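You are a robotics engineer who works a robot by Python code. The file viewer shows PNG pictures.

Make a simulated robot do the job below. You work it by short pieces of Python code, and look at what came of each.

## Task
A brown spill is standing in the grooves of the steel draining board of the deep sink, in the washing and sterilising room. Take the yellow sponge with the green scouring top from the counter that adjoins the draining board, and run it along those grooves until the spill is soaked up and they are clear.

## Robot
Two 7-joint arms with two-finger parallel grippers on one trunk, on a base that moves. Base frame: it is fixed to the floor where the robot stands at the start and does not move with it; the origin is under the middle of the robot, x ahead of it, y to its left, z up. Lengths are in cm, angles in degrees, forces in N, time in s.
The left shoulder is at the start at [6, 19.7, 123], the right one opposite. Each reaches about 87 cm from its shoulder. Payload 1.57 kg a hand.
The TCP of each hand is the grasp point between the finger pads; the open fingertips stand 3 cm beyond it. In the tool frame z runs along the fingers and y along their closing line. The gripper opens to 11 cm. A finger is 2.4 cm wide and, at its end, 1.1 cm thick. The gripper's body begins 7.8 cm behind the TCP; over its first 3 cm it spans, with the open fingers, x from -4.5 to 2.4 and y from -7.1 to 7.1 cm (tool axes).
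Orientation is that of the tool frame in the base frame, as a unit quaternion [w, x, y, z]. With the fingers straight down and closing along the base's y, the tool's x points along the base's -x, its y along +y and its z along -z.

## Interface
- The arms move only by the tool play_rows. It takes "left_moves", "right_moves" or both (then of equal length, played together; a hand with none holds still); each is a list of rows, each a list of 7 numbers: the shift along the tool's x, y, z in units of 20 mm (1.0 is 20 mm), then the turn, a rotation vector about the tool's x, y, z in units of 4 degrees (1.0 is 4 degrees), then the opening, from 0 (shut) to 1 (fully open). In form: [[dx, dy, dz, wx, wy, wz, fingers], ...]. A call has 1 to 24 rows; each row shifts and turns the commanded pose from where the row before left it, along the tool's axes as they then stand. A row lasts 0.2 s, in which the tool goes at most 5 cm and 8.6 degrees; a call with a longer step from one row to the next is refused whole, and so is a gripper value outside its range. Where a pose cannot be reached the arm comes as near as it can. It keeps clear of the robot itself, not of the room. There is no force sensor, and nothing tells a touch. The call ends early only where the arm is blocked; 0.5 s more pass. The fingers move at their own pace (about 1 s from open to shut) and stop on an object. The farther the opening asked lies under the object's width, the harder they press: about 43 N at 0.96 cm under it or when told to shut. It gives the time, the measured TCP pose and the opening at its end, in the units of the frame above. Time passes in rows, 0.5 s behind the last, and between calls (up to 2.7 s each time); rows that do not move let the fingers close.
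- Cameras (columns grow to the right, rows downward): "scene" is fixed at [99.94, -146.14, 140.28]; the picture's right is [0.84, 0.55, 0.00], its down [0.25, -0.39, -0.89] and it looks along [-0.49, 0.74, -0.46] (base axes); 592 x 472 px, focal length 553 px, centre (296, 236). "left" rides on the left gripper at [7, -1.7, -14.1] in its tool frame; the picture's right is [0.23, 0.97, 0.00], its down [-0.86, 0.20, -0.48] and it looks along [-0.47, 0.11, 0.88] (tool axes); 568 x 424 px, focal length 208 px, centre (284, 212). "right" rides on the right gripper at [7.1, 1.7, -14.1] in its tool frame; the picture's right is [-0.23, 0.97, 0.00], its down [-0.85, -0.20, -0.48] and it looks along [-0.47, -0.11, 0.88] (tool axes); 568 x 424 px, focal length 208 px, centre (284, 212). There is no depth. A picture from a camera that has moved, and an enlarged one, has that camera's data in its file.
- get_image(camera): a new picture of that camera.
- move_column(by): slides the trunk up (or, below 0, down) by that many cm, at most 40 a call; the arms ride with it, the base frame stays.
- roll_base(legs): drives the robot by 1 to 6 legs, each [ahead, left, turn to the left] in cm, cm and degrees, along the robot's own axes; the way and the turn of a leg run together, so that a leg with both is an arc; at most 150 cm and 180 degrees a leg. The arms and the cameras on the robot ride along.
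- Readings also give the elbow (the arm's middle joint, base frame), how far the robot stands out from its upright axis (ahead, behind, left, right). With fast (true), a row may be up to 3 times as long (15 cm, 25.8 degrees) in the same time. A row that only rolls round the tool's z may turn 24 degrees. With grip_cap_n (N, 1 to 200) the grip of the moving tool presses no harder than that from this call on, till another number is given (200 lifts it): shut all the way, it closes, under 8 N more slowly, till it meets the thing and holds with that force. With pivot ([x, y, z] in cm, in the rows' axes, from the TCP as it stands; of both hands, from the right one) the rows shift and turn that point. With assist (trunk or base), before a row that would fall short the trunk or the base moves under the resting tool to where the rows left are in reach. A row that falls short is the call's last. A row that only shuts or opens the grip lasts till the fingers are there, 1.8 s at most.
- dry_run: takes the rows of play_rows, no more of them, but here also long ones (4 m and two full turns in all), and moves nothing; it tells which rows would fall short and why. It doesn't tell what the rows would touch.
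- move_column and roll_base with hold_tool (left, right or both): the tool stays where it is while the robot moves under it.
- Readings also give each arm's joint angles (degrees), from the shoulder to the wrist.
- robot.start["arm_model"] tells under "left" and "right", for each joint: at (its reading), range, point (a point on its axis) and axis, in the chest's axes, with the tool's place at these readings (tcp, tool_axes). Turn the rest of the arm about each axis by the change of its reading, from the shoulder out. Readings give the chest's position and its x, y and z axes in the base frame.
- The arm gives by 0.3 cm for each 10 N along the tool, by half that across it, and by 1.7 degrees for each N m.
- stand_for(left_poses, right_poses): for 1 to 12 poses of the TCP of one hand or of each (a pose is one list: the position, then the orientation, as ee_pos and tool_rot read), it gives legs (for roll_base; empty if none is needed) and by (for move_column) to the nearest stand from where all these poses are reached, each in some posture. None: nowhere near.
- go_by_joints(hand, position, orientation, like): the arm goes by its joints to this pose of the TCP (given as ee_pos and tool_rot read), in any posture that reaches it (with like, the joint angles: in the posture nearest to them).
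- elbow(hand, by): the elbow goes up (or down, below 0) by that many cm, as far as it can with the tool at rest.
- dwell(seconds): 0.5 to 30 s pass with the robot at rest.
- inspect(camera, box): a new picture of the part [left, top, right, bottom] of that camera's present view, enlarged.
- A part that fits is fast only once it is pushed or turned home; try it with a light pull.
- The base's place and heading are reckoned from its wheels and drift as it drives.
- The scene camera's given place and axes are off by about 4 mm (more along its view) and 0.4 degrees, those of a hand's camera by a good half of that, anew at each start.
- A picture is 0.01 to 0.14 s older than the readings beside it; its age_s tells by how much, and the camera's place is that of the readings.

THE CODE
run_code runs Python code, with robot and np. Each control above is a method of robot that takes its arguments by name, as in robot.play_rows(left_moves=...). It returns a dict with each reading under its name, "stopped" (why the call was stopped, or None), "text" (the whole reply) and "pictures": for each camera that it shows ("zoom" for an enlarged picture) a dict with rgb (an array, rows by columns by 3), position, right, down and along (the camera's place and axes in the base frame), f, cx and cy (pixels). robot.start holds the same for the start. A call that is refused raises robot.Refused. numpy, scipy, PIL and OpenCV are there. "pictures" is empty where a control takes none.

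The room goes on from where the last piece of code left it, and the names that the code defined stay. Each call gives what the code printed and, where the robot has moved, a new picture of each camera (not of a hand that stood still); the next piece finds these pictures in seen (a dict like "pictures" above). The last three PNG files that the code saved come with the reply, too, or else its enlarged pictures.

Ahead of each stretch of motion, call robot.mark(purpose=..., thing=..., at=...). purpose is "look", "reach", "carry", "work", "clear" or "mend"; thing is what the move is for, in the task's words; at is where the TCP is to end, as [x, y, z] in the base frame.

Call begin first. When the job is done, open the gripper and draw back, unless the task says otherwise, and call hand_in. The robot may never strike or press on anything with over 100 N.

Request:
begin()

```text
The code runs in /workdir/runs/start0.
time: 0.0
left_ee_pos: [38.23, 1.3, 115.1]
left_tool_rot: [0.001, 0.0, 1.0, -0.001]
left_finger_gap: 11.01
left_joint angles: [-28.7, 9.6, 1.0, 112.7, -0.2, 57.7, 29.8]
left_elbow: [13.57, 15.66, 153.05]
right_ee_pos: [33.41, -40.0, 109.57]
right_tool_rot: [-0.001, -0.001, 1.0, 0.001]
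right_finger_gap: 10.98
right_joint angles: [22.0, 10.6, -15.8, 123.8, 4.0, 46.0, -40.3]
right_elbow: [14.09, -24.02, 152.83]
trunk travel left (down, up): [-72.5, 26.5]
robot x, y, heading: [0.14, -0.02, 0.0]
stands out: [43.4, 29.0, 28.7, 47.1]
chest position: [0.1, -0.18, 122.98]
chest axes: [[1.0, 0.0, -0.0015], [0.0, 1.0, 0.0012], [0.0015, -0.0012, 1.0]]
at 0 s; pictures: scene, right, left
```

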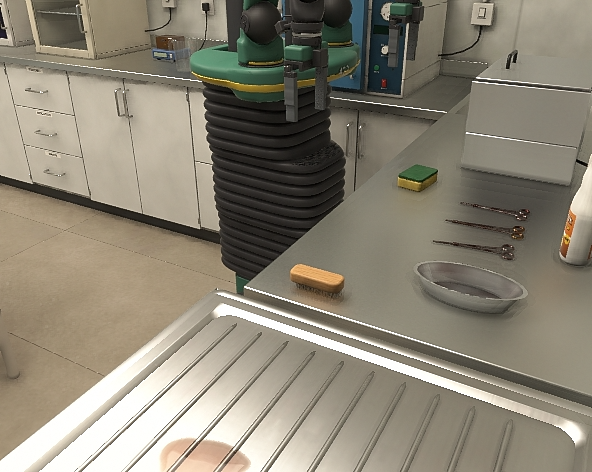

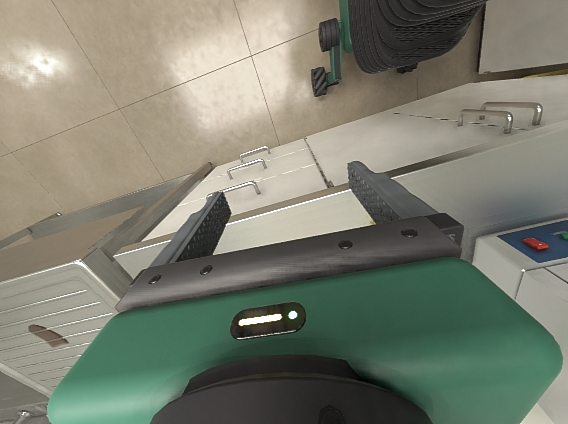

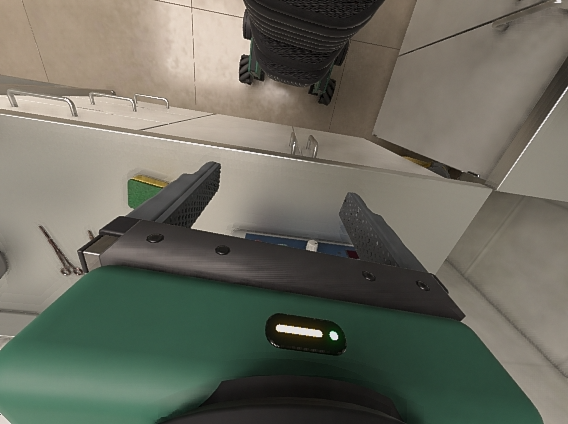

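```python
import numpy as np, json
from PIL import Image
s=robot.start
print(s.keys())
for k,v in s.items():
    if k not in('pictures','text'): print(k,v)
for c,p in s['pictures'].items():
    print(c,{k:v for k,v in p.items() if k!='rgb'})
    Image.fromarray(p['rgb']).resize((p['rgb'].shape[1]*2,p['rgb'].shape[0]*2),Image.LANCZOS).save(f'{c}.png')
```

```text
dict_keys(['stopped', 'text', 'time', 'left_ee_pos', 'left_tool_rot', 'left_finger_gap', 'left_joint angles', 'left_elbow', 'right_ee_pos', 'right_tool_rot', 'right_finger_gap', 'right_joint angles', 'right_elbow', 'trunk travel left (down, up)', 'robot x, y, heading', 'stands out', 'chest position', 'chest axes', 'pictures', 'arm_model'])
stopped None
time 0.0
left_ee_pos [38.23, 1.3, 115.1]
left_tool_rot [0.001, 0.0, 1.0, -0.001]
left_finger_gap 11.01
left_joint angles [-28.7, 9.6, 1.0, 112.7, -0.2, 57.7, 29.8]
left_elbow [13.57, 15.66, 153.05]
right_ee_pos [33.41, -40.0, 109.57]
right_tool_rot [-0.001, -0.001, 1.0, 0.001]
right_finger_gap 10.98
right_joint angles [22.0, 10.6, -15.8, 123.8, 4.0, 46.0, -40.3]
right_elbow [14.09, -24.02, 152.83]
trunk travel left (down, up) [-72.5, 26.5]
robot x, y, heading [0.14, -0.02, 0.0]
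stands out [43.4, 29.0, 28.7, 47.1]
chest position [0.1, -0.18, 122.98]
chest axes [[1.0, 0.0, -0.0015], [0.0, 1.0, 0.0012], [0.0015, -0.0012, 1.0]]
arm_model {'left': {'at': [-28.68, 9.56, 1.01, 112.72, -0.2, 57.66, 29.79], 'range': [[-129.0, 129.0], [-18.0, 155.0], [-147.0, 147.0], [2.0, 147.0], [-164.0, 164.0], [-115.0, 115.0], [-172.0, 172.0]], 'point': [[5.83, 19.85, -9.92], [5.81, 19.87, 0.08], [7.16, 19.13, 9.27], [13.33, 15.69, 30.14], [22.25, 10.6, 27.87], [37.71, 1.75, 16.67], [37.73, 1.74, 9.67]], 'axis': [[-0.0015, 0.0012, 1.0], [0.4799, 0.8773, -0.0003], [-0.1442, 0.0785, -0.9864], [0.4951, 0.8688, -0.0032], [-0.7346, 0.4206, 0.5324], [0.4967, 0.8679, -0.0003], [-0.0025, 0.0017, 1.0]], 'slides': [False, False, False, False, False, False, False], 'tcp': [37.77, 1.71, -7.63], 'tool_axes': [[-1.0, -0.0001, -0.0025], [-0.0001, 1.0, -0.0017], [0.0025, -0.0017, -1.0]]}, 'right': {'at': [21.97, 10.65, -15.84, 123.81, 4.04, 45.99, -40.35], 'range': [[-129.0, 129.0], [-18.0, 155.0], [-147.0, 147.0], [2.0, 147.0], [-164.0, 164.0], [-115.0, 115.0], [-172.0, 172.0]], 'point': [[5.83, -19.58, -9.87], [5.81, -19.57, 0.13], [7.4, -20.21, 9.29], [13.84, -23.84, 30.04], [21.31, -29.86, 25.73], [32.87, -39.67, 11.15], [32.88, -39.68, 4.15]], 'axis': [[0.0015, -0.0012, -1.0], [0.3741, 0.9274, -0.0005], [0.1698, -0.0679, 0.9831], [0.6088, 0.7917, -0.0505], [0.5494, -0.4666, -0.6931], [0.6476, 0.762, 0.0003], [0.0019, -0.0013, -1.0]], 'slides': [False, False, False, False, False, False, False], 'tcp': [32.92, -39.7, -13.15], 'tool_axes': [[-1.0, 0.0002, -0.0019], [0.0002, 1.0, -0.0013], [0.0019, -0.0013, -1.0]]}}
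scene {'position': array([  99.94, -146.14,  140.28]), 'right': array([0.8363, 0.5482, 0.    ]), 'down': array([ 0.2533, -0.3865, -0.8868]), 'along': array([-0.4862,  0.7417, -0.4621]), 'f': 552.7, 'cx': 296.0, 'cy': 236.0, 'age_s': 0.024}
right {'position': array([ 26.13, -38.43, 123.4 ]), 'right': array([ 2.266e-01,  9.740e-01, -2.000e-04]), 'down': array([ 0.8557, -0.199 ,  0.4777]), 'along': array([ 0.4651, -0.1083, -0.8786]), 'f': 207.6, 'cx': 284.0, 'cy': 212.0, 'age_s': 0.015}
left {'position': array([ 31.06,  -0.25, 129.3 ]), 'right': array([-0.2264,  0.974 ,  0.0012]), 'down': array([0.8561, 0.1984, 0.4771]), 'along': array([ 0.4645,  0.1091, -0.8788]), 'f': 207.6, 'cx': 284.0, 'cy': 212.0, 'age_s': 0.024}
at 0 s; pictures: scene.png, right.png, left.png
```

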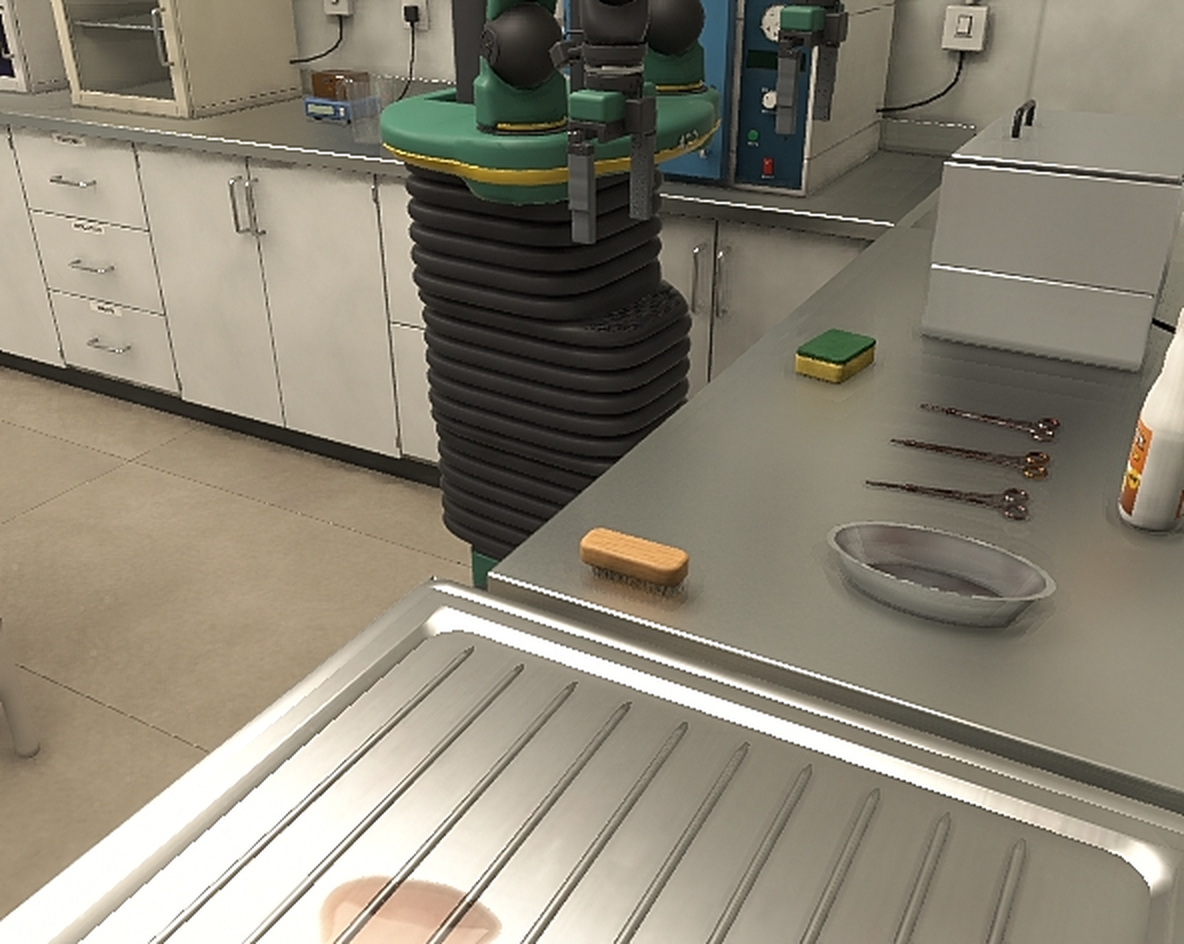

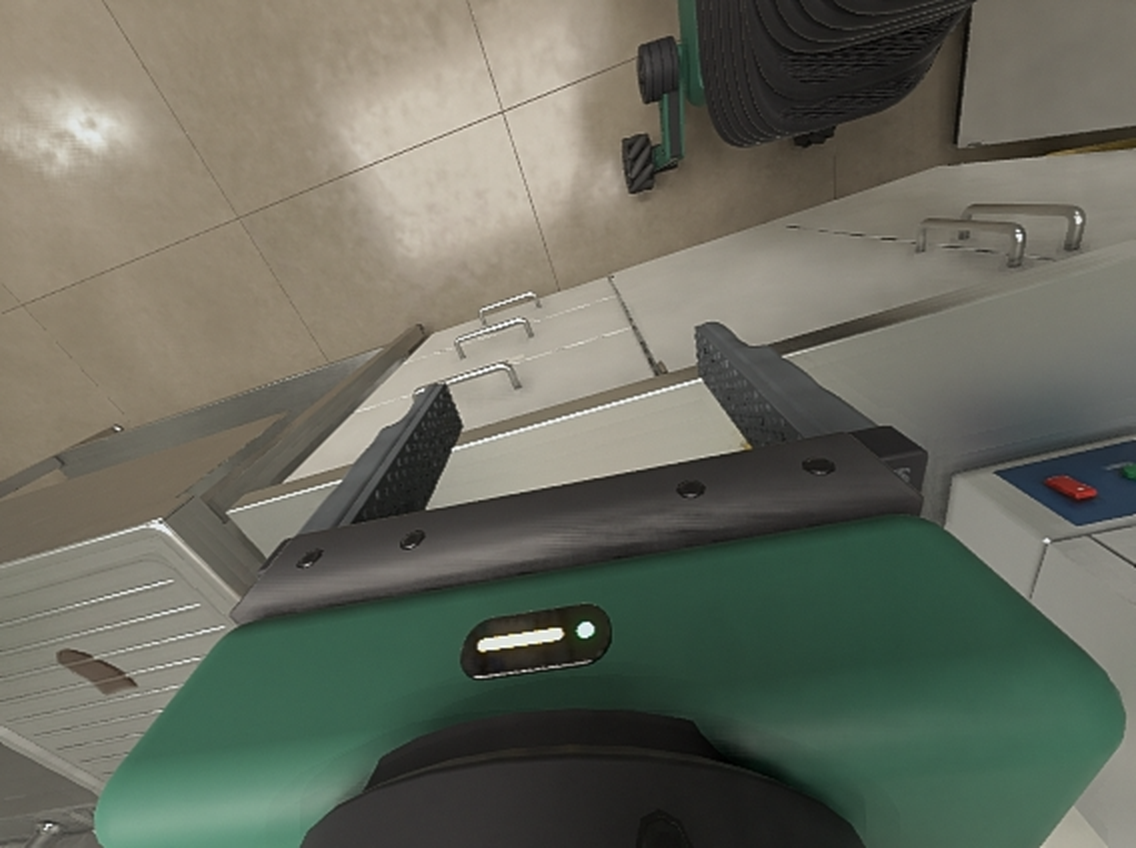

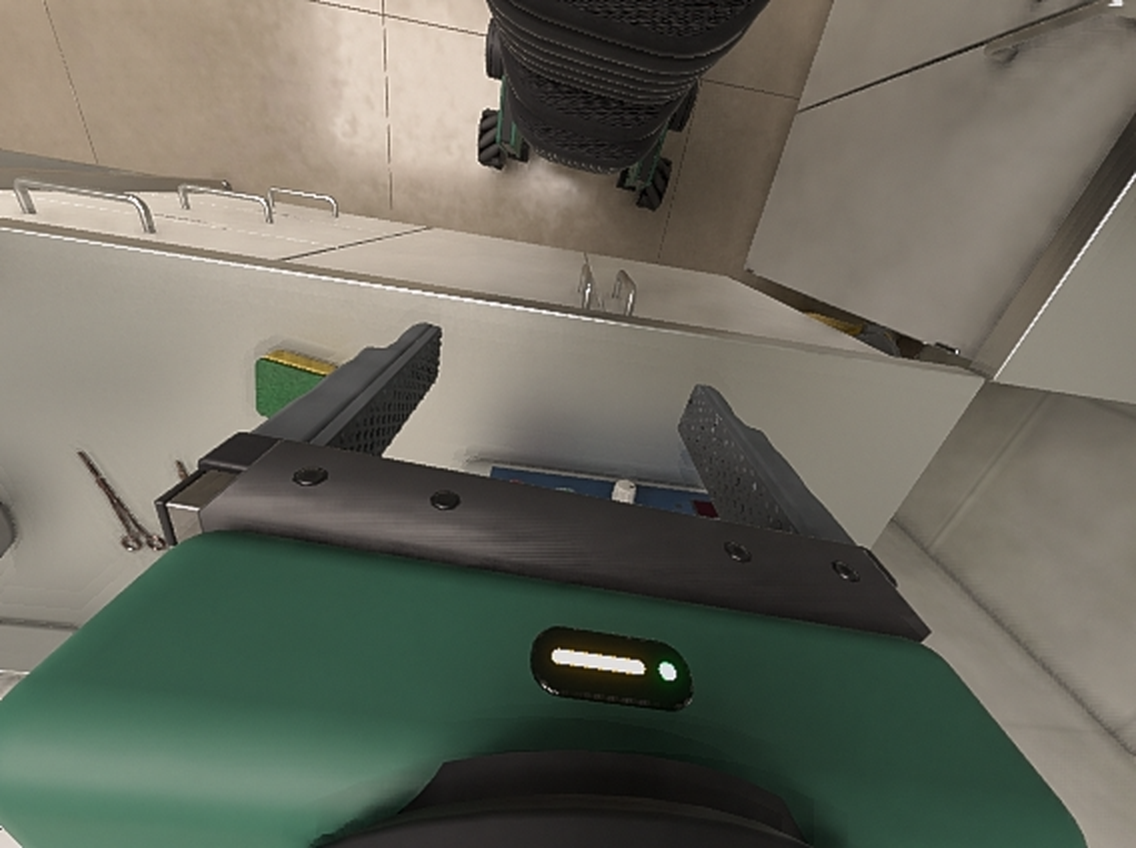

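```python
Z={}
def zoom(cam,box,name):
    r=robot.inspect(camera=cam,box=box)
    p=r['pictures']['zoom']; Z[name]=p
    Image.fromarray(p['rgb']).save(name+'.png')
    print(name,p['rgb'].shape,{k:v for k,v in p.items() if k!='rgb'})
    return p
zoom('scene',[378,145,458,209],'s_sp')
zoom('left',[110,155,200,222],'l_sp')
zoom('right',[0,240,150,400],'r_board')
```

```text
s_sp (472, 592, 3) {'position': array([  99.94, -146.14,  140.28]), 'right': array([0.8363, 0.5482, 0.    ]), 'down': array([ 0.2533, -0.3865, -0.8868]), 'along': array([-0.4862,  0.7417, -0.4621]), 'f': 4076.4, 'cx': -603.8, 'cy': 671.1, 'age_s': 0.024}
l_sp (424, 568, 3) {'position': array([ 31.06,  -0.25, 129.3 ]), 'right': array([-0.2264,  0.974 ,  0.0012]), 'down': array([0.8561, 0.1984, 0.4771]), 'along': array([ 0.4645,  0.1091, -0.8788]), 'f': 1309.9, 'cx': 1098.1, 'cy': 360.3, 'age_s': 0.024}
r_board (424, 568, 3) {'position': array([ 26.13, -38.43, 123.4 ]), 'right': array([ 2.266e-01,  9.740e-01, -2.000e-04]), 'down': array([ 0.8557, -0.199 ,  0.4777]), 'along': array([ 0.4651, -0.1083, -0.8786]), 'f': 550.0, 'cx': 752.6, 'cy': -74.2, 'age_s': 0.015}
at 0 s; pictures: s_sp.png, l_sp.png, r_board.png
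```

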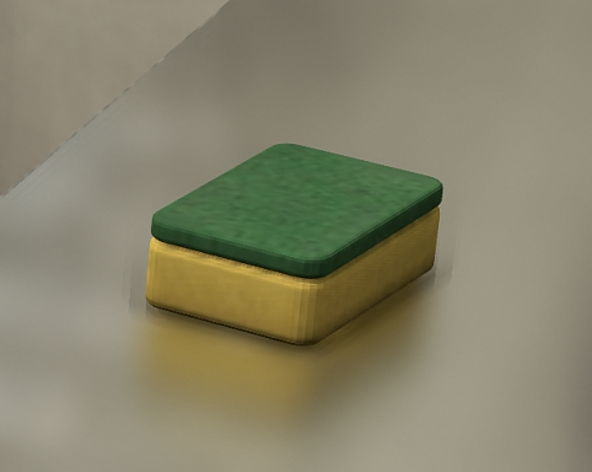

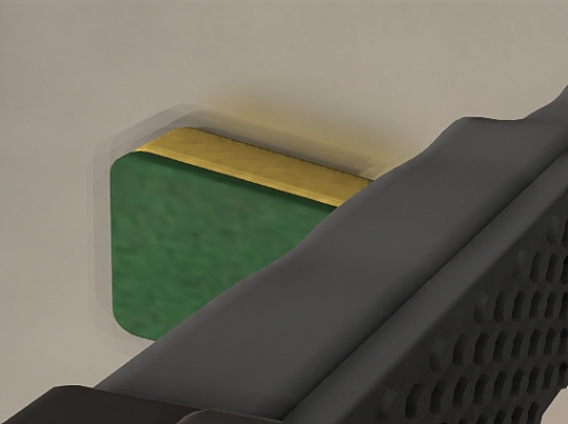

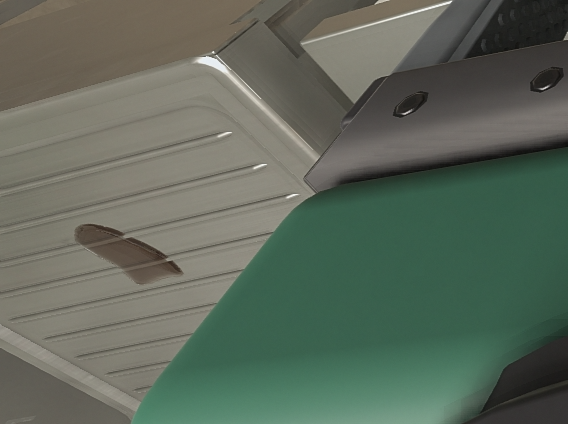

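```python
zoom('scene',[130,372,270,472],'s_spill')
zoom('scene',[190,270,350,400],'s_corner')
zoom('right',[15,300,95,360],'r_spill')
def ray(p,u,v):
    d=p['along']+p['right']*(u-p['cx'])/p['f']+p['down']*(v-p['cy'])/p['f']
    return np.array(p['position'],float),d/np.linalg.norm(d)
def tri(*obs):
    A=np.zeros((3,3));b=np.zeros(3)
    R=[ray(*o) for o in obs]
    for o,d in R:
        M=np.eye(3)-np.outer(d,d);A+=M;b+=M@o
    x=np.linalg.solve(A,b)
    return x.round(2),[round(float(np.linalg.norm(np.cross(x-o,d))),2) for o,d in R]
def onz(p,u,v,z):
    o,d=ray(p,u,v); return (o+d*(z-o[2])/d[2]).round(2)
def proj(p,x):
    x=np.array(x)-p['position']; a=x@p['along']
    return np.array([p['cx']+p['f']*(x@p['right'])/a,p['cy']+p['f']*(x@p['down'])/a])
print(tri((Z['s_sp'],146,217),(Z['l_sp'],110,150)))
print(tri((Z['s_sp'],316,269),(Z['l_sp'],113,333)))
S=robot.start['pictures']
print('counter corner',tri((S['scene'],245,287),(Z['r_board'],301,42)))
print('rib1',tri((S['scene'],236,324),(Z['r_board'],232,133)))
print('rib2',tri((S['scene'],261,333),(Z['r_board'],266,165)))
print('rib3',tri((S['scene'],288,341),(Z['r_board'],298,195)))
print('corner',tri((S['scene'],217,289),(Z['r_board'],215,54)))
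```

```text
s_spill (472, 592, 3) {'position': array([  99.94, -146.14,  140.28]), 'right': array([0.8363, 0.5482, 0.    ]), 'down': array([ 0.2533, -0.3865, -0.8868]), 'along': array([-0.4862,  0.7417, -0.4621]), 'f': 2337.3, 'cx': 701.9, 'cy': -525.9, 'age_s': 0.024}
s_corner (472, 592, 3) {'position': array([  99.94, -146.14,  140.28]), 'right': array([0.8363, 0.5482, 0.    ]), 'down': array([ 0.2533, -0.3865, -0.8868]), 'along': array([-0.4862,  0.7417, -0.4621]), 'f': 2006.8, 'cx': 390.4, 'cy': -123.4, 'age_s': 0.024}
r_spill (424, 568, 3) {'position': array([ 26.13, -38.43, 123.4 ]), 'right': array([ 2.266e-01,  9.740e-01, -2.000e-04]), 'down': array([ 0.8557, -0.199 ,  0.4777]), 'along': array([ 0.4651, -0.1083, -0.8786]), 'f': 1466.7, 'cx': 1902.3, 'cy': -621.9, 'age_s': 0.015}
(array([ 51.06, -26.45,  91.13]), [0.13, 0.13])
(array([ 57.56, -27.27,  91.01]), [0.05, 0.05])
counter corner (array([ 47.43, -82.42,  87.4 ]), [0.01, 0.01])
rib1 (array([ 54.36, -93.2 ,  88.87]), [0.15, 0.15])
rib2 (array([ 58.85, -92.9 ,  88.87]), [0.09, 0.09])
rib3 (array([ 63.32, -92.41,  88.98]), [0.01, 0.01])
corner (array([ 45.8 , -87.74,  89.27]), [0.07, 0.07])
at 0 s; pictures: s_spill.png, s_corner.png, r_spill.png
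```

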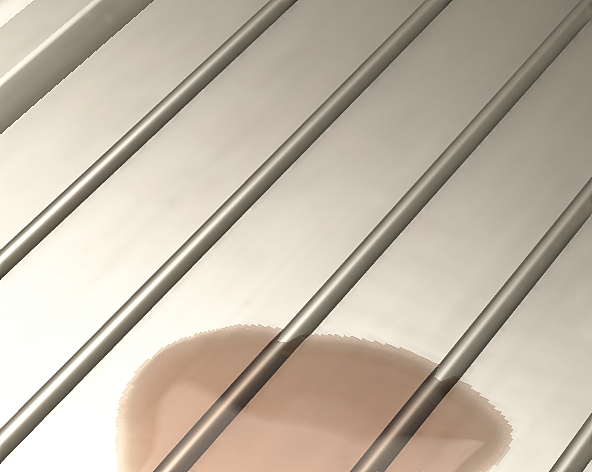

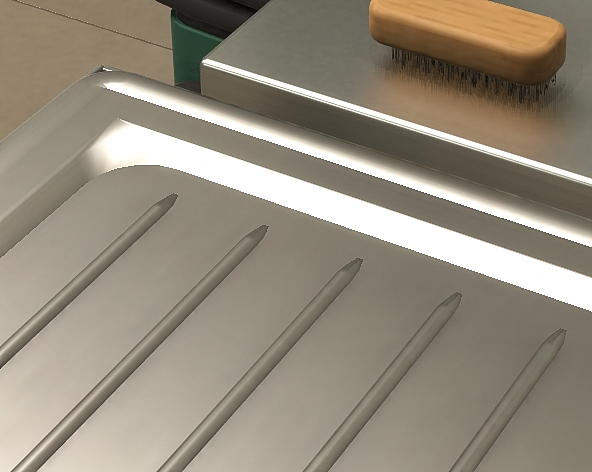

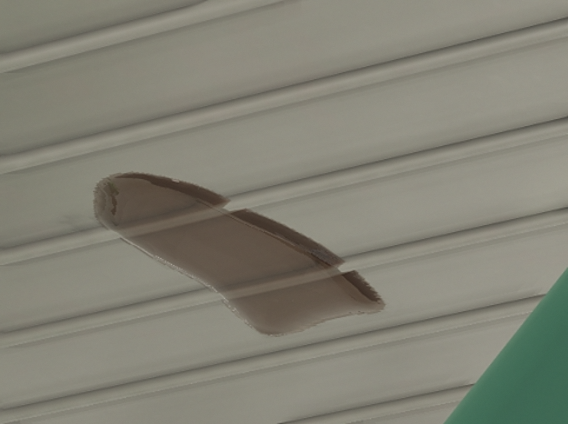

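```python
zoom('right',[50,250,130,330],'r_corner')
print('spill/rib3',tri((Z['s_spill'],289,337),(Z['r_spill'],228,204)))
print('spill/rib4',tri((Z['s_spill'],448,375),(Z['r_spill'],342,265)))
for z in (88,88.5,89):
    print(z)
    print(' r',[onz(Z['r_spill'],u,v,z).tolist() for u,v in [(95,200),(110,175),(170,178),(228,200),(340,258),(384,305),(270,335),(225,297),(115,232)]])
    print(' s',[onz(Z['s_spill'],u,v,z).tolist() for u,v in [(117,430),(140,370),(240,325),(448,372),(512,432)]])
    print(' ribs s',[onz(Z['s_corner'],u,v,z).tolist() for u,v in [(176,195),(266,227),(361,260),(460,294),(564,331)]])
    print(' ribs s',[onz(Z['s_spill'],u,v,z).tolist() for u,v in [(0,264),(0,445),(172,471),(372,471)]])
    print(' ribs r',[onz(Z['r_spill'],u,v,z).tolist() for u,v in [(0,62),(260,0),(0,165),(567,30),(0,257),(567,128),(0,340),(567,220),(0,415)]])
for z in (91,91.1):
    print([onz(Z['s_sp'],u,v,z).tolist() for u,v in [(146,217),(316,269),(448,183),(282,140)]])
for z in (87.4,87.8,88):
    print([onz(Z['s_sp'],u,v,z).tolist() for u,v in [(142,303),(309,350),(440,263)]])
```

```text
r_corner (424, 568, 3) {'position': array([ 26.13, -38.43, 123.4 ]), 'right': array([ 2.266e-01,  9.740e-01, -2.000e-04]), 'down': array([ 0.8557, -0.199 ,  0.4777]), 'along': array([ 0.4651, -0.1083, -0.8786]), 'f': 1100.1, 'cx': 1312.2, 'cy': -201.4, 'age_s': 0.015}
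spill/rib3 (array([  64.9 , -113.55,   89.05]), [0.03, 0.03])
spill/rib4 (array([  69.37, -112.16,   89.03]), [0.01, 0.01])
88
 r [[64.7, -120.75, 88.0], [63.49, -118.9, 88.0], [64.18, -116.77, 88.0], [65.89, -115.62, 88.0], [70.22, -114.11, 88.0], [73.49, -114.71, 88.0], [74.3, -121.02, 88.0], [71.49, -120.76, 88.0], [66.66, -121.65, 88.0]]
 s [[62.42, -117.84, 88.0], [61.47, -116.04, 88.0], [62.69, -113.33, 88.0], [68.7, -111.39, 88.0], [71.42, -112.02, 88.0]]
 ribs s [[53.51, -92.21, 88.0], [58.09, -91.89, 88.0], [62.68, -91.52, 88.0], [67.23, -91.13, 88.0], [71.82, -90.81, 88.0]]
 ribs s [[55.21, -115.5, 88.0], [60.15, -119.92, 88.0], [64.62, -117.98, 88.0], [69.07, -115.07, 88.0]]
 ribs r [[56.92, -117.5, 88.0], [56.21, -105.65, 88.0], [62.0, -122.56, 88.0], [60.1, -96.01, 88.0], [67.02, -127.56, 88.0], [65.0, -99.65, 88.0], [72.01, -132.53, 88.0], [70.07, -103.42, 88.0], [76.95, -137.45, 88.0]]
88.5
 r [[64.16, -119.58, 88.5], [62.97, -117.76, 88.5], [63.65, -115.66, 88.5], [65.33, -114.53, 88.5], [69.6, -113.04, 88.5], [72.82, -113.64, 88.5], [73.62, -119.85, 88.5], [70.85, -119.6, 88.5], [66.08, -120.47, 88.5]]
 s [[62.78, -118.11, 88.5], [61.84, -116.33, 88.5], [63.05, -113.64, 88.5], [69.0, -111.72, 88.5], [71.69, -112.35, 88.5]]
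 ribs s [[53.95, -92.73, 88.5], [58.49, -92.41, 88.5], [63.04, -92.04, 88.5], [67.54, -91.66, 88.5], [72.09, -91.34, 88.5]]
 ribs s [[55.64, -115.79, 88.5], [60.53, -120.17, 88.5], [64.96, -118.25, 88.5], [69.36, -115.36, 88.5]]
 ribs r [[56.48, -116.38, 88.5], [55.78, -104.7, 88.5], [61.49, -121.37, 88.5], [59.62, -95.2, 88.5], [66.45, -126.31, 88.5], [64.45, -98.79, 88.5], [71.37, -131.2, 88.5], [69.45, -102.5, 88.5], [76.23, -136.05, 88.5]]
89
 r [[63.61, -118.42, 89.0], [62.44, -116.63, 89.0], [63.11, -114.55, 89.0], [64.77, -113.44, 89.0], [68.97, -111.97, 89.0], [72.15, -112.56, 89.0], [72.94, -118.68, 89.0], [70.21, -118.44, 89.0], [65.51, -119.3, 89.0]]
 s [[63.14, -118.38, 89.0], [62.21, -116.62, 89.0], [63.4, -113.95, 89.0], [69.3, -112.05, 89.0], [71.97, -112.67, 89.0]]
 ribs s [[54.4, -93.24, 89.0], [58.89, -92.92, 89.0], [63.4, -92.56, 89.0], [67.86, -92.18, 89.0], [72.36, -91.87, 89.0]]
 ribs s [[56.07, -116.09, 89.0], [60.91, -120.42, 89.0], [65.29, -118.52, 89.0], [69.66, -115.66, 89.0]]
 ribs r [[56.05, -115.27, 89.0], [55.36, -103.75, 89.0], [60.99, -120.18, 89.0], [59.14, -94.39, 89.0], [65.87, -125.05, 89.0], [63.9, -97.92, 89.0], [70.72, -129.88, 89.0], [68.83, -101.58, 89.0], [75.52, -134.65, 89.0]]
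[[51.03, -26.02, 91.0], [57.52, -27.29, 91.0], [58.3, -17.45, 91.0], [51.95, -16.57, 91.0]]
[[51.13, -26.26, 91.1], [57.61, -27.53, 91.1], [58.38, -17.71, 91.1], [52.05, -16.84, 91.1]]
[[50.65, -24.76, 87.4], [56.95, -25.5, 87.4], [57.81, -15.72, 87.4]]
[[51.03, -25.68, 87.8], [57.28, -26.41, 87.8], [58.13, -16.7, 87.8]]
[[51.21, -26.14, 88.0], [57.44, -26.86, 88.0], [58.29, -17.2, 88.0]]
at 0 s; pictures: r_corner.png
```

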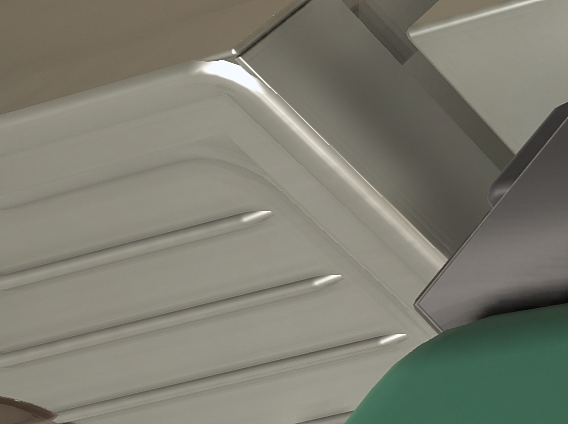

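```python
from scipy.spatial.transform import Rotation as Rot
def Rdown(yaw):  # yaw: ccw turn from start orientation (tool x = -X)
    return Rot.from_euler('z',yaw,degrees=True)*Rot.from_matrix(np.diag([-1.,1,-1]))
def q(R):
    x,y,z,w=R.as_quat(); return [float(w),float(x),float(y),float(z)]
def Rq(qq): return Rot.from_quat([qq[1],qq[2],qq[3],qq[0]])
print('box corner',onz(S['scene'],461,167,88),onz(S['scene'],570,185,88))
print('box top',tri((S['scene'],472,81),(S['right'],523,271)))
print('wheels',onz(S['left'],245,84,4),onz(S['left'],325,104,4),onz(S['right'],320,96,4))
print('stool foot',onz(S['scene'],14,376,0))
print('cab base',onz(S['right'],305,138,0),onz(S['left'],215,114,0),onz(S['left'],365,138,0))
print('sink leg',onz(S['right'],210,163,0),onz(S['right'],60,214,0))
print('counter edge',onz(S['left'],0,115,88),onz(S['left'],200,141,88),onz(S['left'],490,188,88))
print('brush',onz(S['scene'],318,293,88),'dish',onz(S['scene'],470,295,88),'bottle',onz(S['scene'],575,260,88))
print('board far end',[onz(Z['r_board'],u,v,88.5).tolist() for u,v in[(15,318),(47,339),(78,357),(107,376),(0,325),(135,405)]])
poses=[[62.5,-105,92.5]+q(Rdown(-85.8)),[64,-127,92.5]+q(Rdown(-85.8)),[71,-105,92.5]+q(Rdown(-85.8)),[72.7,-127,92.5]+q(Rdown(-85.8))]
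r=robot.stand_for(right_poses=poses);print(r['text'])
zoom('right',[0,130,240,310],'r_floor')
zoom('scene',[0,200,300,440],'s_floor')
```

```text
box corner [60.04 -4.26 88.  ] [86.88 -1.9  88.  ]
box top (array([ 57.87,  -7.62, 105.93]), [5.87, 5.87])
wheels [ 28.84 -21.21   4.  ] [28.22 21.8   4.  ] [ 28.87 -20.52   4.  ]
stool foot [-73.43 -71.77   0.  ]
cab base [ 47.66 -31.23   0.  ] [ 46.94 -36.34   0.  ] [39.82 51.35  0.  ]
sink leg [ 48.83 -89.28   0.  ] [  58.45 -202.42    0.  ]
counter edge [ 45.07 -49.51  88.  ] [ 41.49 -14.23  88.  ] [37.3  46.36 88.  ]
brush [ 59.63 -77.79  88.  ] dish [ 81.55 -64.16  88.  ] bottle [ 94.4  -41.54  88.  ]
board far end [[76.2, -139.45, 88.5], [81.04, -139.7, 88.5], [85.56, -139.49, 88.5], [90.55, -139.72, 88.5], [77.08, -142.52, 88.5], [98.34, -142.29, 88.5]]
legs: [[15.0, -90.0, 0.0], [0.0, 0.0, 15.0]]
by: 0.0
r_floor (424, 568, 3) {'position': array([ 26.13, -38.43, 123.4 ]), 'right': array([ 2.266e-01,  9.740e-01, -2.000e-04]), 'down': array([ 0.8557, -0.199 ,  0.4777]), 'along': array([ 0.4651, -0.1083, -0.8786]), 'f': 488.9, 'cx': 669.0, 'cy': 193.2, 'age_s': 0.015}
s_floor (472, 592, 3) {'position': array([  99.94, -146.14,  140.28]), 'right': array([0.8363, 0.5482, 0.    ]), 'down': array([ 0.2533, -0.3865, -0.8868]), 'along': array([-0.4862,  0.7417, -0.4621]), 'f': 1087.0, 'cx': 582.1, 'cy': 70.8, 'age_s': 0.024}
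at 0 s; pictures: scene, r_floor.png, s_floor.png
```

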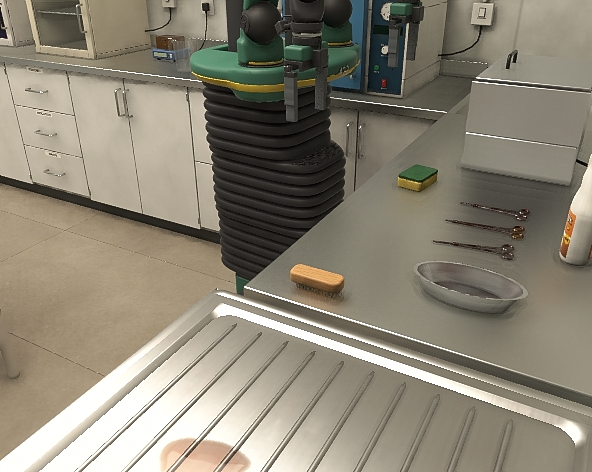

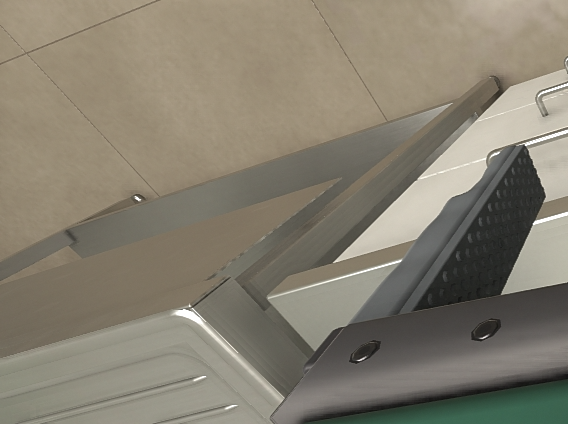

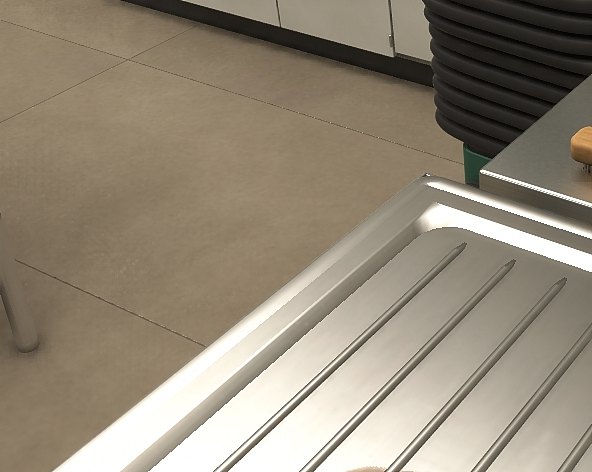

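```python
from scipy.spatial.transform import Slerp
cmd={'p':np.array(s['right_ee_pos'],float),'R':Rq(s['right_tool_rot'])}
def rows_from(poses,grip,p0=None,R0=None):
    p=cmd['p'].copy() if p0 is None else np.array(p0,float); R=cmd['R'] if R0 is None else R0
    rows=[]
    for i,(pp,RR) in enumerate(poses):
        d=R.inv().apply(np.array(pp)-p)/2.0
        w=np.degrees((R.inv()*RR).as_rotvec())/4.0
        g=grip[i] if hasattr(grip,'__len__') else grip
        rows.append([float(x) for x in (*d,*w,g)]); p=np.array(pp,float);R=RR
    return rows
def ease(n,k=0.5):
    t=np.arange(1,n+1)/n
    return (1-k)*t+k*(3*t**2-2*t**3)
def line(p1,R1,n,p0=None,R0=None,k=0.5):
    p0=cmd['p'] if p0 is None else np.array(p0,float); R0=cmd['R'] if R0 is None else R0
    sl=Slerp([0,1],Rot.concatenate([R0,R1]))
    return [(p0+(np.array(p1)-p0)*t,sl(min(t,1))) for t in ease(n,k)]
def show(r):
    R=Rq(r['right_tool_rot'])
    print('t',r['time'],'stopped',r['stopped'],'pos',r['right_ee_pos'],'cmd',cmd['p'].round(2),'rot err',np.degrees((R*cmd['R'].inv()).as_rotvec()).round(2),'gap',r['right_finger_gap'],'j',r['right_joint angles'],'chest',r['chest position'])
def play(poses,grip,**kw):
    rows=rows_from(poses,grip)
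    r=robot.play_rows(right_moves=rows,**kw)
    cmd['p']=np.array(poses[-1][0],float);cmd['R']=poses[-1][1]
    show(r); return r
tgt=[54.7,-21.9,100.5]
P=line(tgt,Rdown(-97),14,k=0.3)
print(robot.dry_run(right_moves=rows_from(P,0.9))['text'])
robot.mark(purpose='reach',thing='yellow sponge',at=[54.7,-21.9,92.3])
r=play(P,0.9); print(r['text'])
```

```text
every row is in reach
t 4.0 stopped None pos [54.48, -21.98, 100.62] cmd [ 54.7 -21.9 100.5] rot err [0.01 0.16 0.03] gap 9.92 j [-14.8, 44.5, -24.7, 91.4, 22.6, 49.1, 78.5] chest [0.31, -0.16, 122.83]
time: 4.0
left_ee_pos: [38.1, 1.47, 115.16]
left_tool_rot: [0.0, 0.0, 1.0, 0.0]
left_finger_gap: 11.01
left_joint angles: [-28.7, 9.5, 1.0, 112.8, -0.3, 57.8, 29.9]
left_elbow: [13.63, 15.75, 152.9]
right_ee_pos: [54.48, -21.98, 100.62]
right_tool_rot: [-0.001, 0.749, 0.663, -0.001]
right_finger_gap: 9.92
right_joint angles: [-14.8, 44.5, -24.7, 91.4, 22.6, 49.1, 78.5]
right_elbow: [29.57, -14.95, 142.86]
right joints allow a turn about the tool's z of: [100.0, -310.0]
trunk travel left (down, up): [-72.5, 26.5]
robot x, y, heading: [0.14, -0.02, 0.0]
stands out: [61.2, 28.9, 28.8, 28.0]
chest position: [0.31, -0.16, 122.83]
chest axes: [[1.0, 0.0, -0.0022], [0.0, 1.0, 0.0005], [0.0022, -0.0005, 1.0]]
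at 4 s; pictures: scene, right
```

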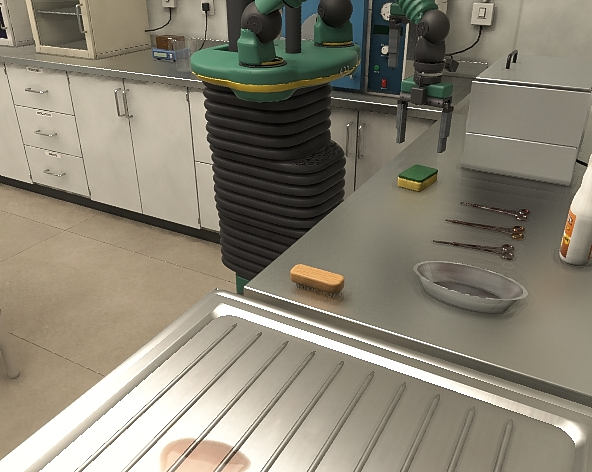

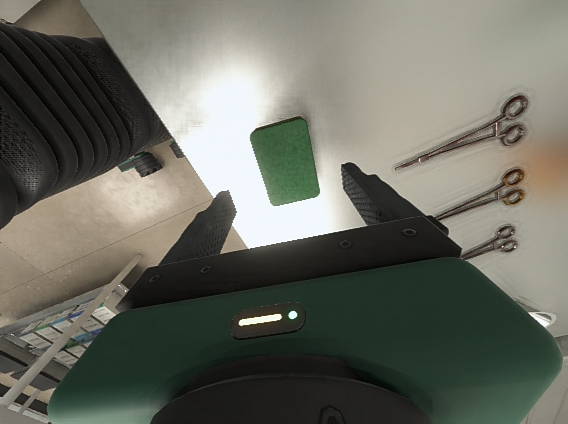

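```python
zoom('right',[215,105,355,215],'r_sp')
zoom('scene',[370,95,490,200],'s_sp2')
```

```text
r_sp (424, 568, 3) {'position': array([ 56.8 , -15.29, 114.61]), 'right': array([ 9.385e-01, -3.452e-01, -8.000e-04]), 'down': array([-0.3023, -0.8231,  0.4808]), 'along': array([-0.1665, -0.4509, -0.8769]), 'f': 800.0, 'cx': 280.1, 'cy': 412.4, 'age_s': 0.025}
s_sp2 (472, 592, 3) {'position': array([  99.94, -146.14,  140.28]), 'right': array([0.8363, 0.5482, 0.    ]), 'down': array([ 0.2533, -0.3865, -0.8868]), 'along': array([-0.4862,  0.7417, -0.4621]), 'f': 2484.6, 'cx': -306.4, 'cy': 633.8, 'age_s': 0.034}
at 4 s; pictures: r_sp.png, s_sp2.png
```

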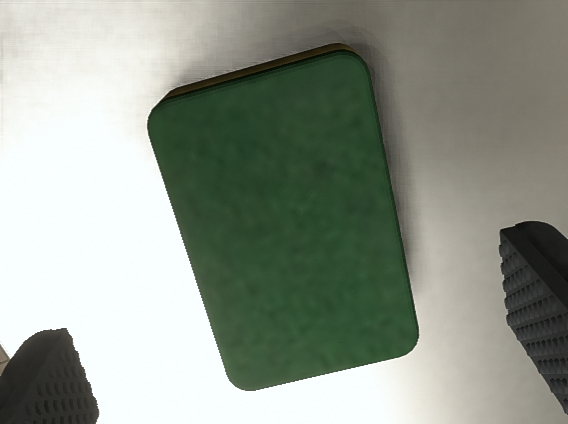

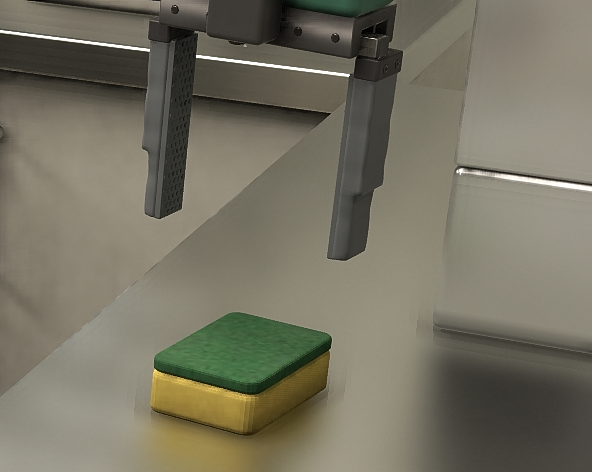

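```python
C=[tri((Z['r_sp'],*a),(Z['s_sp'],*b)) for a,b in [((143,107),(282,139)),((366,46),(448,183)),((422,351),(316,269)),((233,395),(146,217))]]
for c in C: print(c)
c=np.array([x[0] for x in C]); print(c.mean(0), np.linalg.norm(c[0]-c[1]),np.linalg.norm(c[1]-c[2]),np.linalg.norm(c[2]-c[3]),np.linalg.norm(c[3]-c[0]))
for z in (91.,):
    c=np.array([onz(Z['r_sp'],*a,z) for a in [(143,107),(366,46),(422,351),(233,395)]]);print(c,c.mean(0))
    print(np.degrees(np.arctan2(*(c[1]-c[0])[1::-1])),np.degrees(np.arctan2(*(c[2]-c[3])[1::-1])),np.degrees(np.arctan2(*(c[0]-c[3])[1::-1]))-90,np.degrees(np.arctan2(*(c[1]-c[2])[1::-1]))-90)
R=Rq(r['right_tool_rot']);p=np.array(r['right_ee_pos'])
for sy in(-1,1):
  for xx in(-1.2,1.2):
    for yy in (4.96,6.06):
      X=p+R.apply([xx,sy*yy,3]); print(sy,xx,yy,X.round(2),proj(Z['s_sp2'],X).round(),proj(Z['r_sp'],X).round())
```

```text
(array([ 52.11, -17.  ,  91.2 ]), [0.01, 0.01])
(array([ 58.36, -17.67,  91.08]), [0.0, 0.0])
(array([ 57.4 , -26.96,  90.86]), [0.0, 0.0])
(array([ 51.1 , -26.23,  91.09]), [0.01, 0.01])
[ 54.7425 -21.965   91.0575] 6.286954747729619 9.342060800487223 6.346321769340093 9.285747142799012
[[ 52.08 -17.02  91.  ]
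 [ 58.36 -17.68  91.  ]
 [ 57.4  -26.89  91.  ]
 [ 51.07 -26.27  91.  ]] [ 54.7275 -21.965   91.    ]
-5.999507320394363 -5.594065586388534 -6.231393814462933 -5.950709440884552
-1 -1.2 4.96 [ 49.4  -22.57  97.63] [159. 218.] [ 98. 415.]
-1 -1.2 6.06 [ 48.31 -22.44  97.64] [142. 214.] [ 55. 424.]
-1 1.2 4.96 [ 49.69 -20.19  97.63] [182. 208.] [ 63. 326.]
-1 1.2 6.06 [ 48.6  -20.05  97.64] [164. 204.] [ 18. 336.]
1 -1.2 4.96 [ 59.25 -23.77  97.61] [324. 257.] [509. 328.]
1 -1.2 6.06 [ 60.34 -23.91  97.6 ] [343. 261.] [557. 318.]
1 1.2 4.96 [ 59.54 -21.39  97.61] [345. 246.] [498. 227.]
1 1.2 6.06 [ 60.63 -21.52  97.6 ] [364. 250.] [550. 216.]
at 4 s; pictures: none, as the robot has not moved
```

```python
robot.mark(purpose='reach',thing='yellow sponge',at=[54.7,-22.0,92.2])
P=line([54.92,-21.9,92.1],Rdown(-96),5,k=0.8)
P=P+[P[-1]]
r=play(P,[0.9,0.87,0.83,0.8,0.78,0.0],grip_cap_n=18)
zoom('scene',[370,125,470,205],'s_grip')
```

```text
t 9.5 stopped None pos [54.57, -21.98, 92.18] cmd [ 54.92 -21.9   92.1 ] rot err [ 0.09  0.08 -0.08] gap 3.41 j [-11.8, 54.7, -20.3, 89.9, 26.0, 40.2, 75.4] chest [0.27, -0.14, 122.84]
s_grip (472, 592, 3) {'position': array([  99.94, -146.14,  140.28]), 'right': array([0.8363, 0.5482, 0.    ]), 'down': array([ 0.2533, -0.3865, -0.8868]), 'along': array([-0.4862,  0.7417, -0.4621]), 'f': 3261.1, 'cx': -435.6, 'cy': 654.9, 'age_s': 0.035}
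at 9 s; pictures: scene, right, s_grip.png
```

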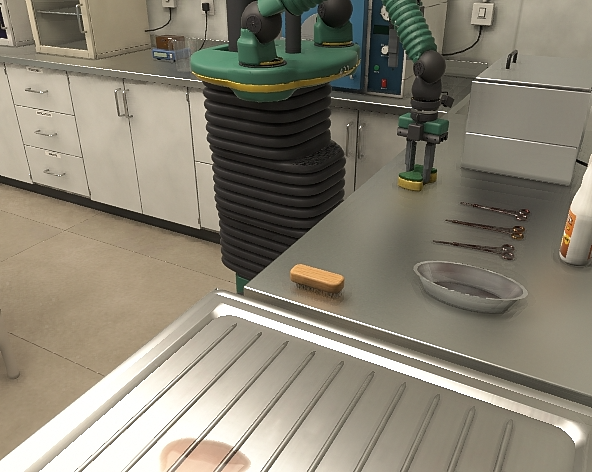

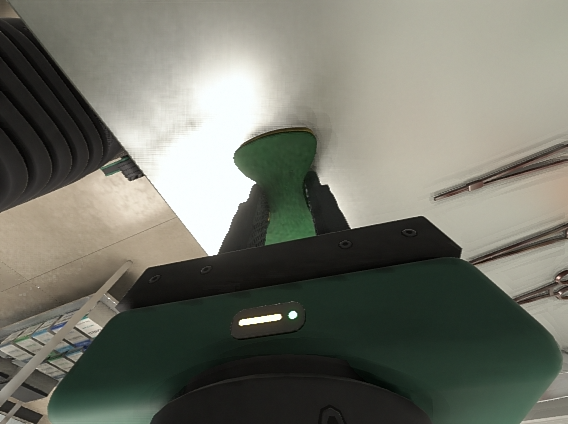

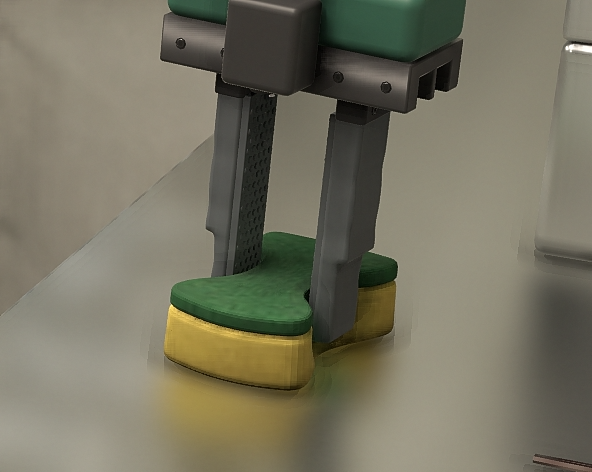

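```python
robot.mark(purpose='carry',thing='yellow sponge',at=[52.3,-19.5,101])
p0=cmd['p'].copy();R0=cmd['R']
sl=Slerp([0,1],Rot.concatenate([R0,Rdown(-85.8)]))
P=[]
for tz,tx in [(0.05,0),(0.2,0.03),(0.45,0.2),(0.7,0.5),(0.9,0.82),(1,1)]:
    P.append((np.array([p0[0]+(52.5-p0[0])*tx,p0[1]+(-19.5-p0[1])*tx,p0[2]+(101-p0[2])*tz]),sl(tx)))
r=play(P,0.45)
zoom('scene',[360,95,480,200],'s_lift')
```

```text
t 11.0 stopped None pos [52.29, -19.2, 101.12] cmd [ 52.5 -19.5 101. ] rot err [-0.16 -0.01 -0.07] gap 5.07 j [-17.2, 40.1, -22.3, 97.7, 19.6, 46.0, 71.8] chest [0.28, -0.14, 122.83]
s_lift (472, 592, 3) {'position': array([  99.94, -146.14,  140.28]), 'right': array([0.8363, 0.5482, 0.    ]), 'down': array([ 0.2533, -0.3865, -0.8868]), 'along': array([-0.4862,  0.7417, -0.4621]), 'f': 2484.6, 'cx': -261.4, 'cy': 633.8, 'age_s': 0.016}
at 11 s; pictures: scene, right, s_lift.png
```

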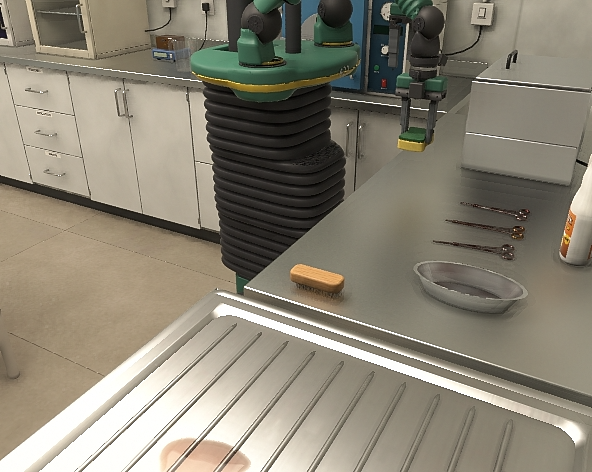

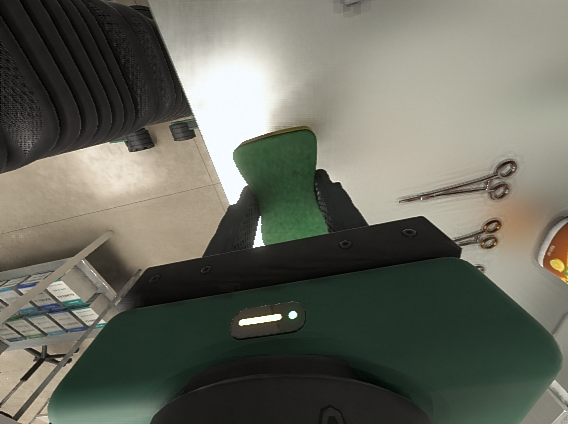

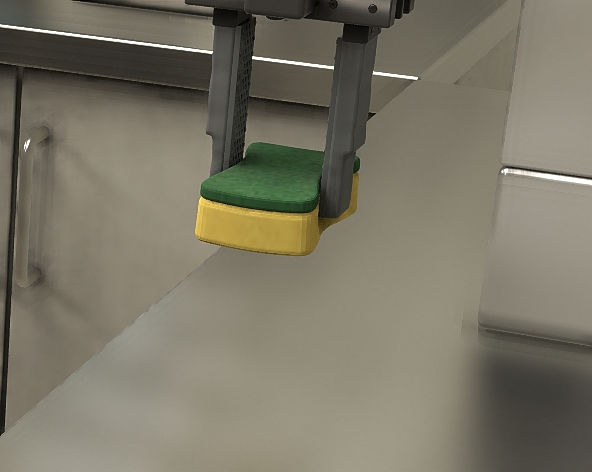

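```python
p=seen['right']
print([onz(p,u,v,0).tolist() for u,v in [(110,233),(125,300),(105,330),(75,352),(60,385)]])
print(tri((p,110,233),(S['scene'],14,376)))
zoom('right',[0,200,200,424],'r_trolley')
```

```text
[[-73.92, -72.27, -0.0], [-98.71, -135.87, 0.0], [-138.2, -171.13, 0.0], [-188.69, -200.22, 0.0], [-250.2, -261.03, -0.0]]
(array([-73.15, -71.95,   0.45]), [0.18, 0.18])
r_trolley (424, 568, 3) {'position': array([ 53.51, -12.23, 115.07]), 'right': array([ 9.877e-01, -1.563e-01,  1.000e-04]), 'down': array([-0.1371, -0.8657,  0.4813]), 'along': array([-0.0751, -0.4754, -0.8765]), 'f': 392.9, 'cx': 537.6, 'cy': 22.7, 'age_s': 0.04}
at 11 s; pictures: r_trolley.png
```

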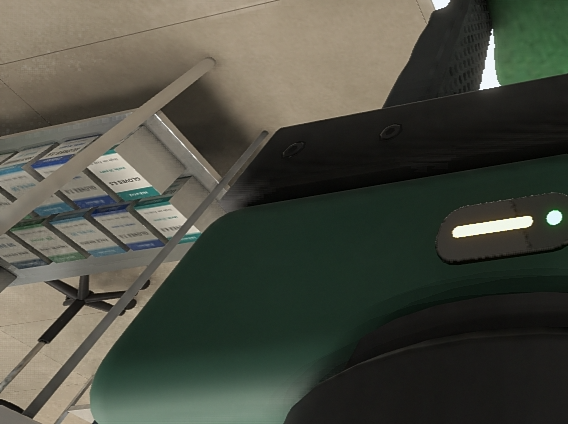

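```python
robot.mark(purpose='carry',thing='yellow sponge',at=[65.8,-107.2,101])
r0=r
r=robot.roll_base(legs=[[13.5,-88,0]])
print(r['text'])
```

```text
time: 16.2
left_ee_pos: [51.95, -87.92, 115.0]
left_tool_rot: [-0.001, 0.006, 1.0, 0.002]
left_finger_gap: 11.01
left_joint angles: [-28.8, 9.5, 1.1, 112.7, -0.3, 57.8, 29.9]
left_elbow: [27.56, -73.51, 153.11]
right_ee_pos: [65.93, -108.85, 101.11]
right_tool_rot: [0.001, 0.687, 0.727, 0.0]
right_finger_gap: 5.07
right_joint angles: [-17.2, 40.1, -22.3, 97.6, 19.6, 46.1, 71.8]
right_elbow: [41.3, -103.68, 144.45]
trunk travel left (down, up): [-72.5, 26.5]
robot x, y, heading: [14.23, -89.09, -0.7]
stands out: [58.1, 30.7, 30.2, 30.2]
chest position: [14.21, -88.9, 122.79]
chest axes: [[0.9999, -0.0138, -0.0022], [0.0138, 0.9999, 0.0008], [0.0022, -0.0009, 1.0]]
at 16 s; pictures: scene, right, left
```

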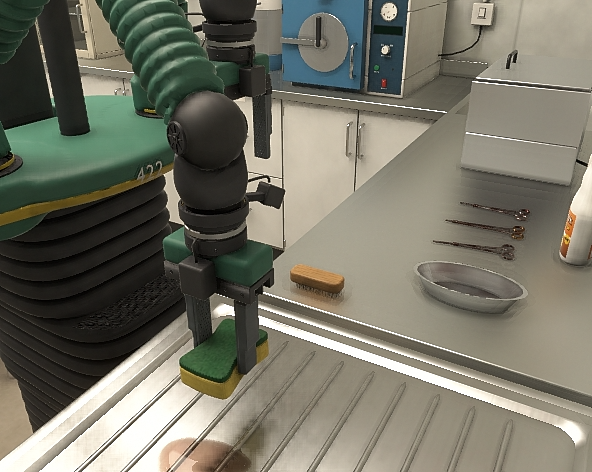

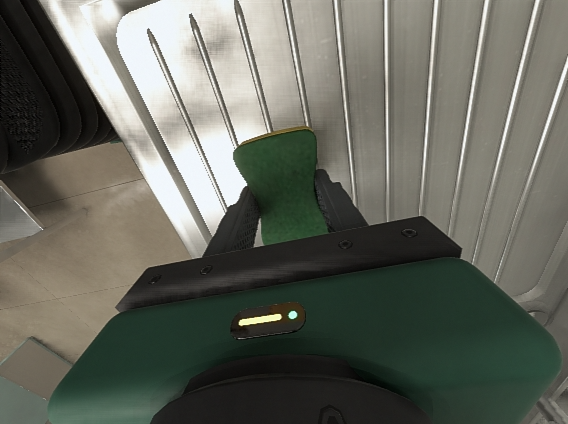

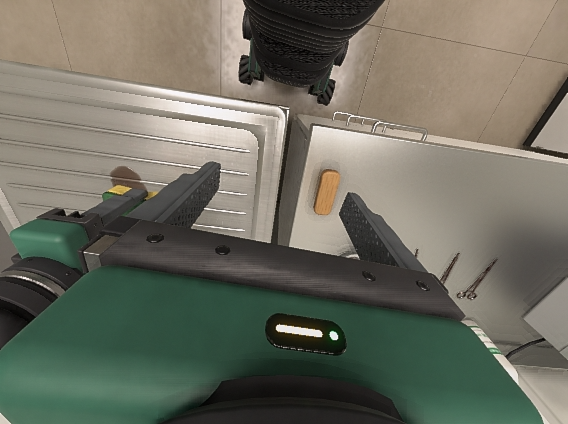

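```python
rB=r
cmd['p']=np.array(r['right_ee_pos'])+np.array([0.21,-0.3,-0.12]); cmd['R']=Rq(r['right_tool_rot'])
V1=dict(seen)
zoom('right',[130,0,290,120],'r_tips')
zoom('left',[170,105,290,225],'l_tips')
zoom('scene',[150,290,300,420],'s_hand')
```

```text
r_tips (424, 568, 3) {'position': array([  67.07, -101.88,  115.1 ]), 'right': array([ 0.9849, -0.1727, -0.0015]), 'down': array([-0.1507, -0.864 ,  0.4805]), 'along': array([-0.0843, -0.473 , -0.877 ]), 'f': 733.4, 'cx': 545.5, 'cy': 749.1, 'age_s': 0.018}
l_tips (424, 568, 3) {'position': array([ 44.86, -89.5 , 129.42]), 'right': array([-0.213 ,  0.9771,  0.0011]), 'down': array([0.8581, 0.1866, 0.4782]), 'along': array([ 0.4671,  0.1027, -0.8783]), 'f': 733.4, 'cx': 474.8, 'cy': 378.1, 'age_s': 0.026}
s_hand (472, 592, 3) {'position': array([  99.94, -146.14,  140.28]), 'right': array([0.8363, 0.5482, 0.    ]), 'down': array([ 0.2533, -0.3865, -0.8868]), 'along': array([-0.4862,  0.7417, -0.4621]), 'f': 2006.8, 'cx': 553.8, 'cy': -196.1, 'age_s': 0.027}
at 16 s; pictures: r_tips.png, l_tips.png, s_hand.png
```

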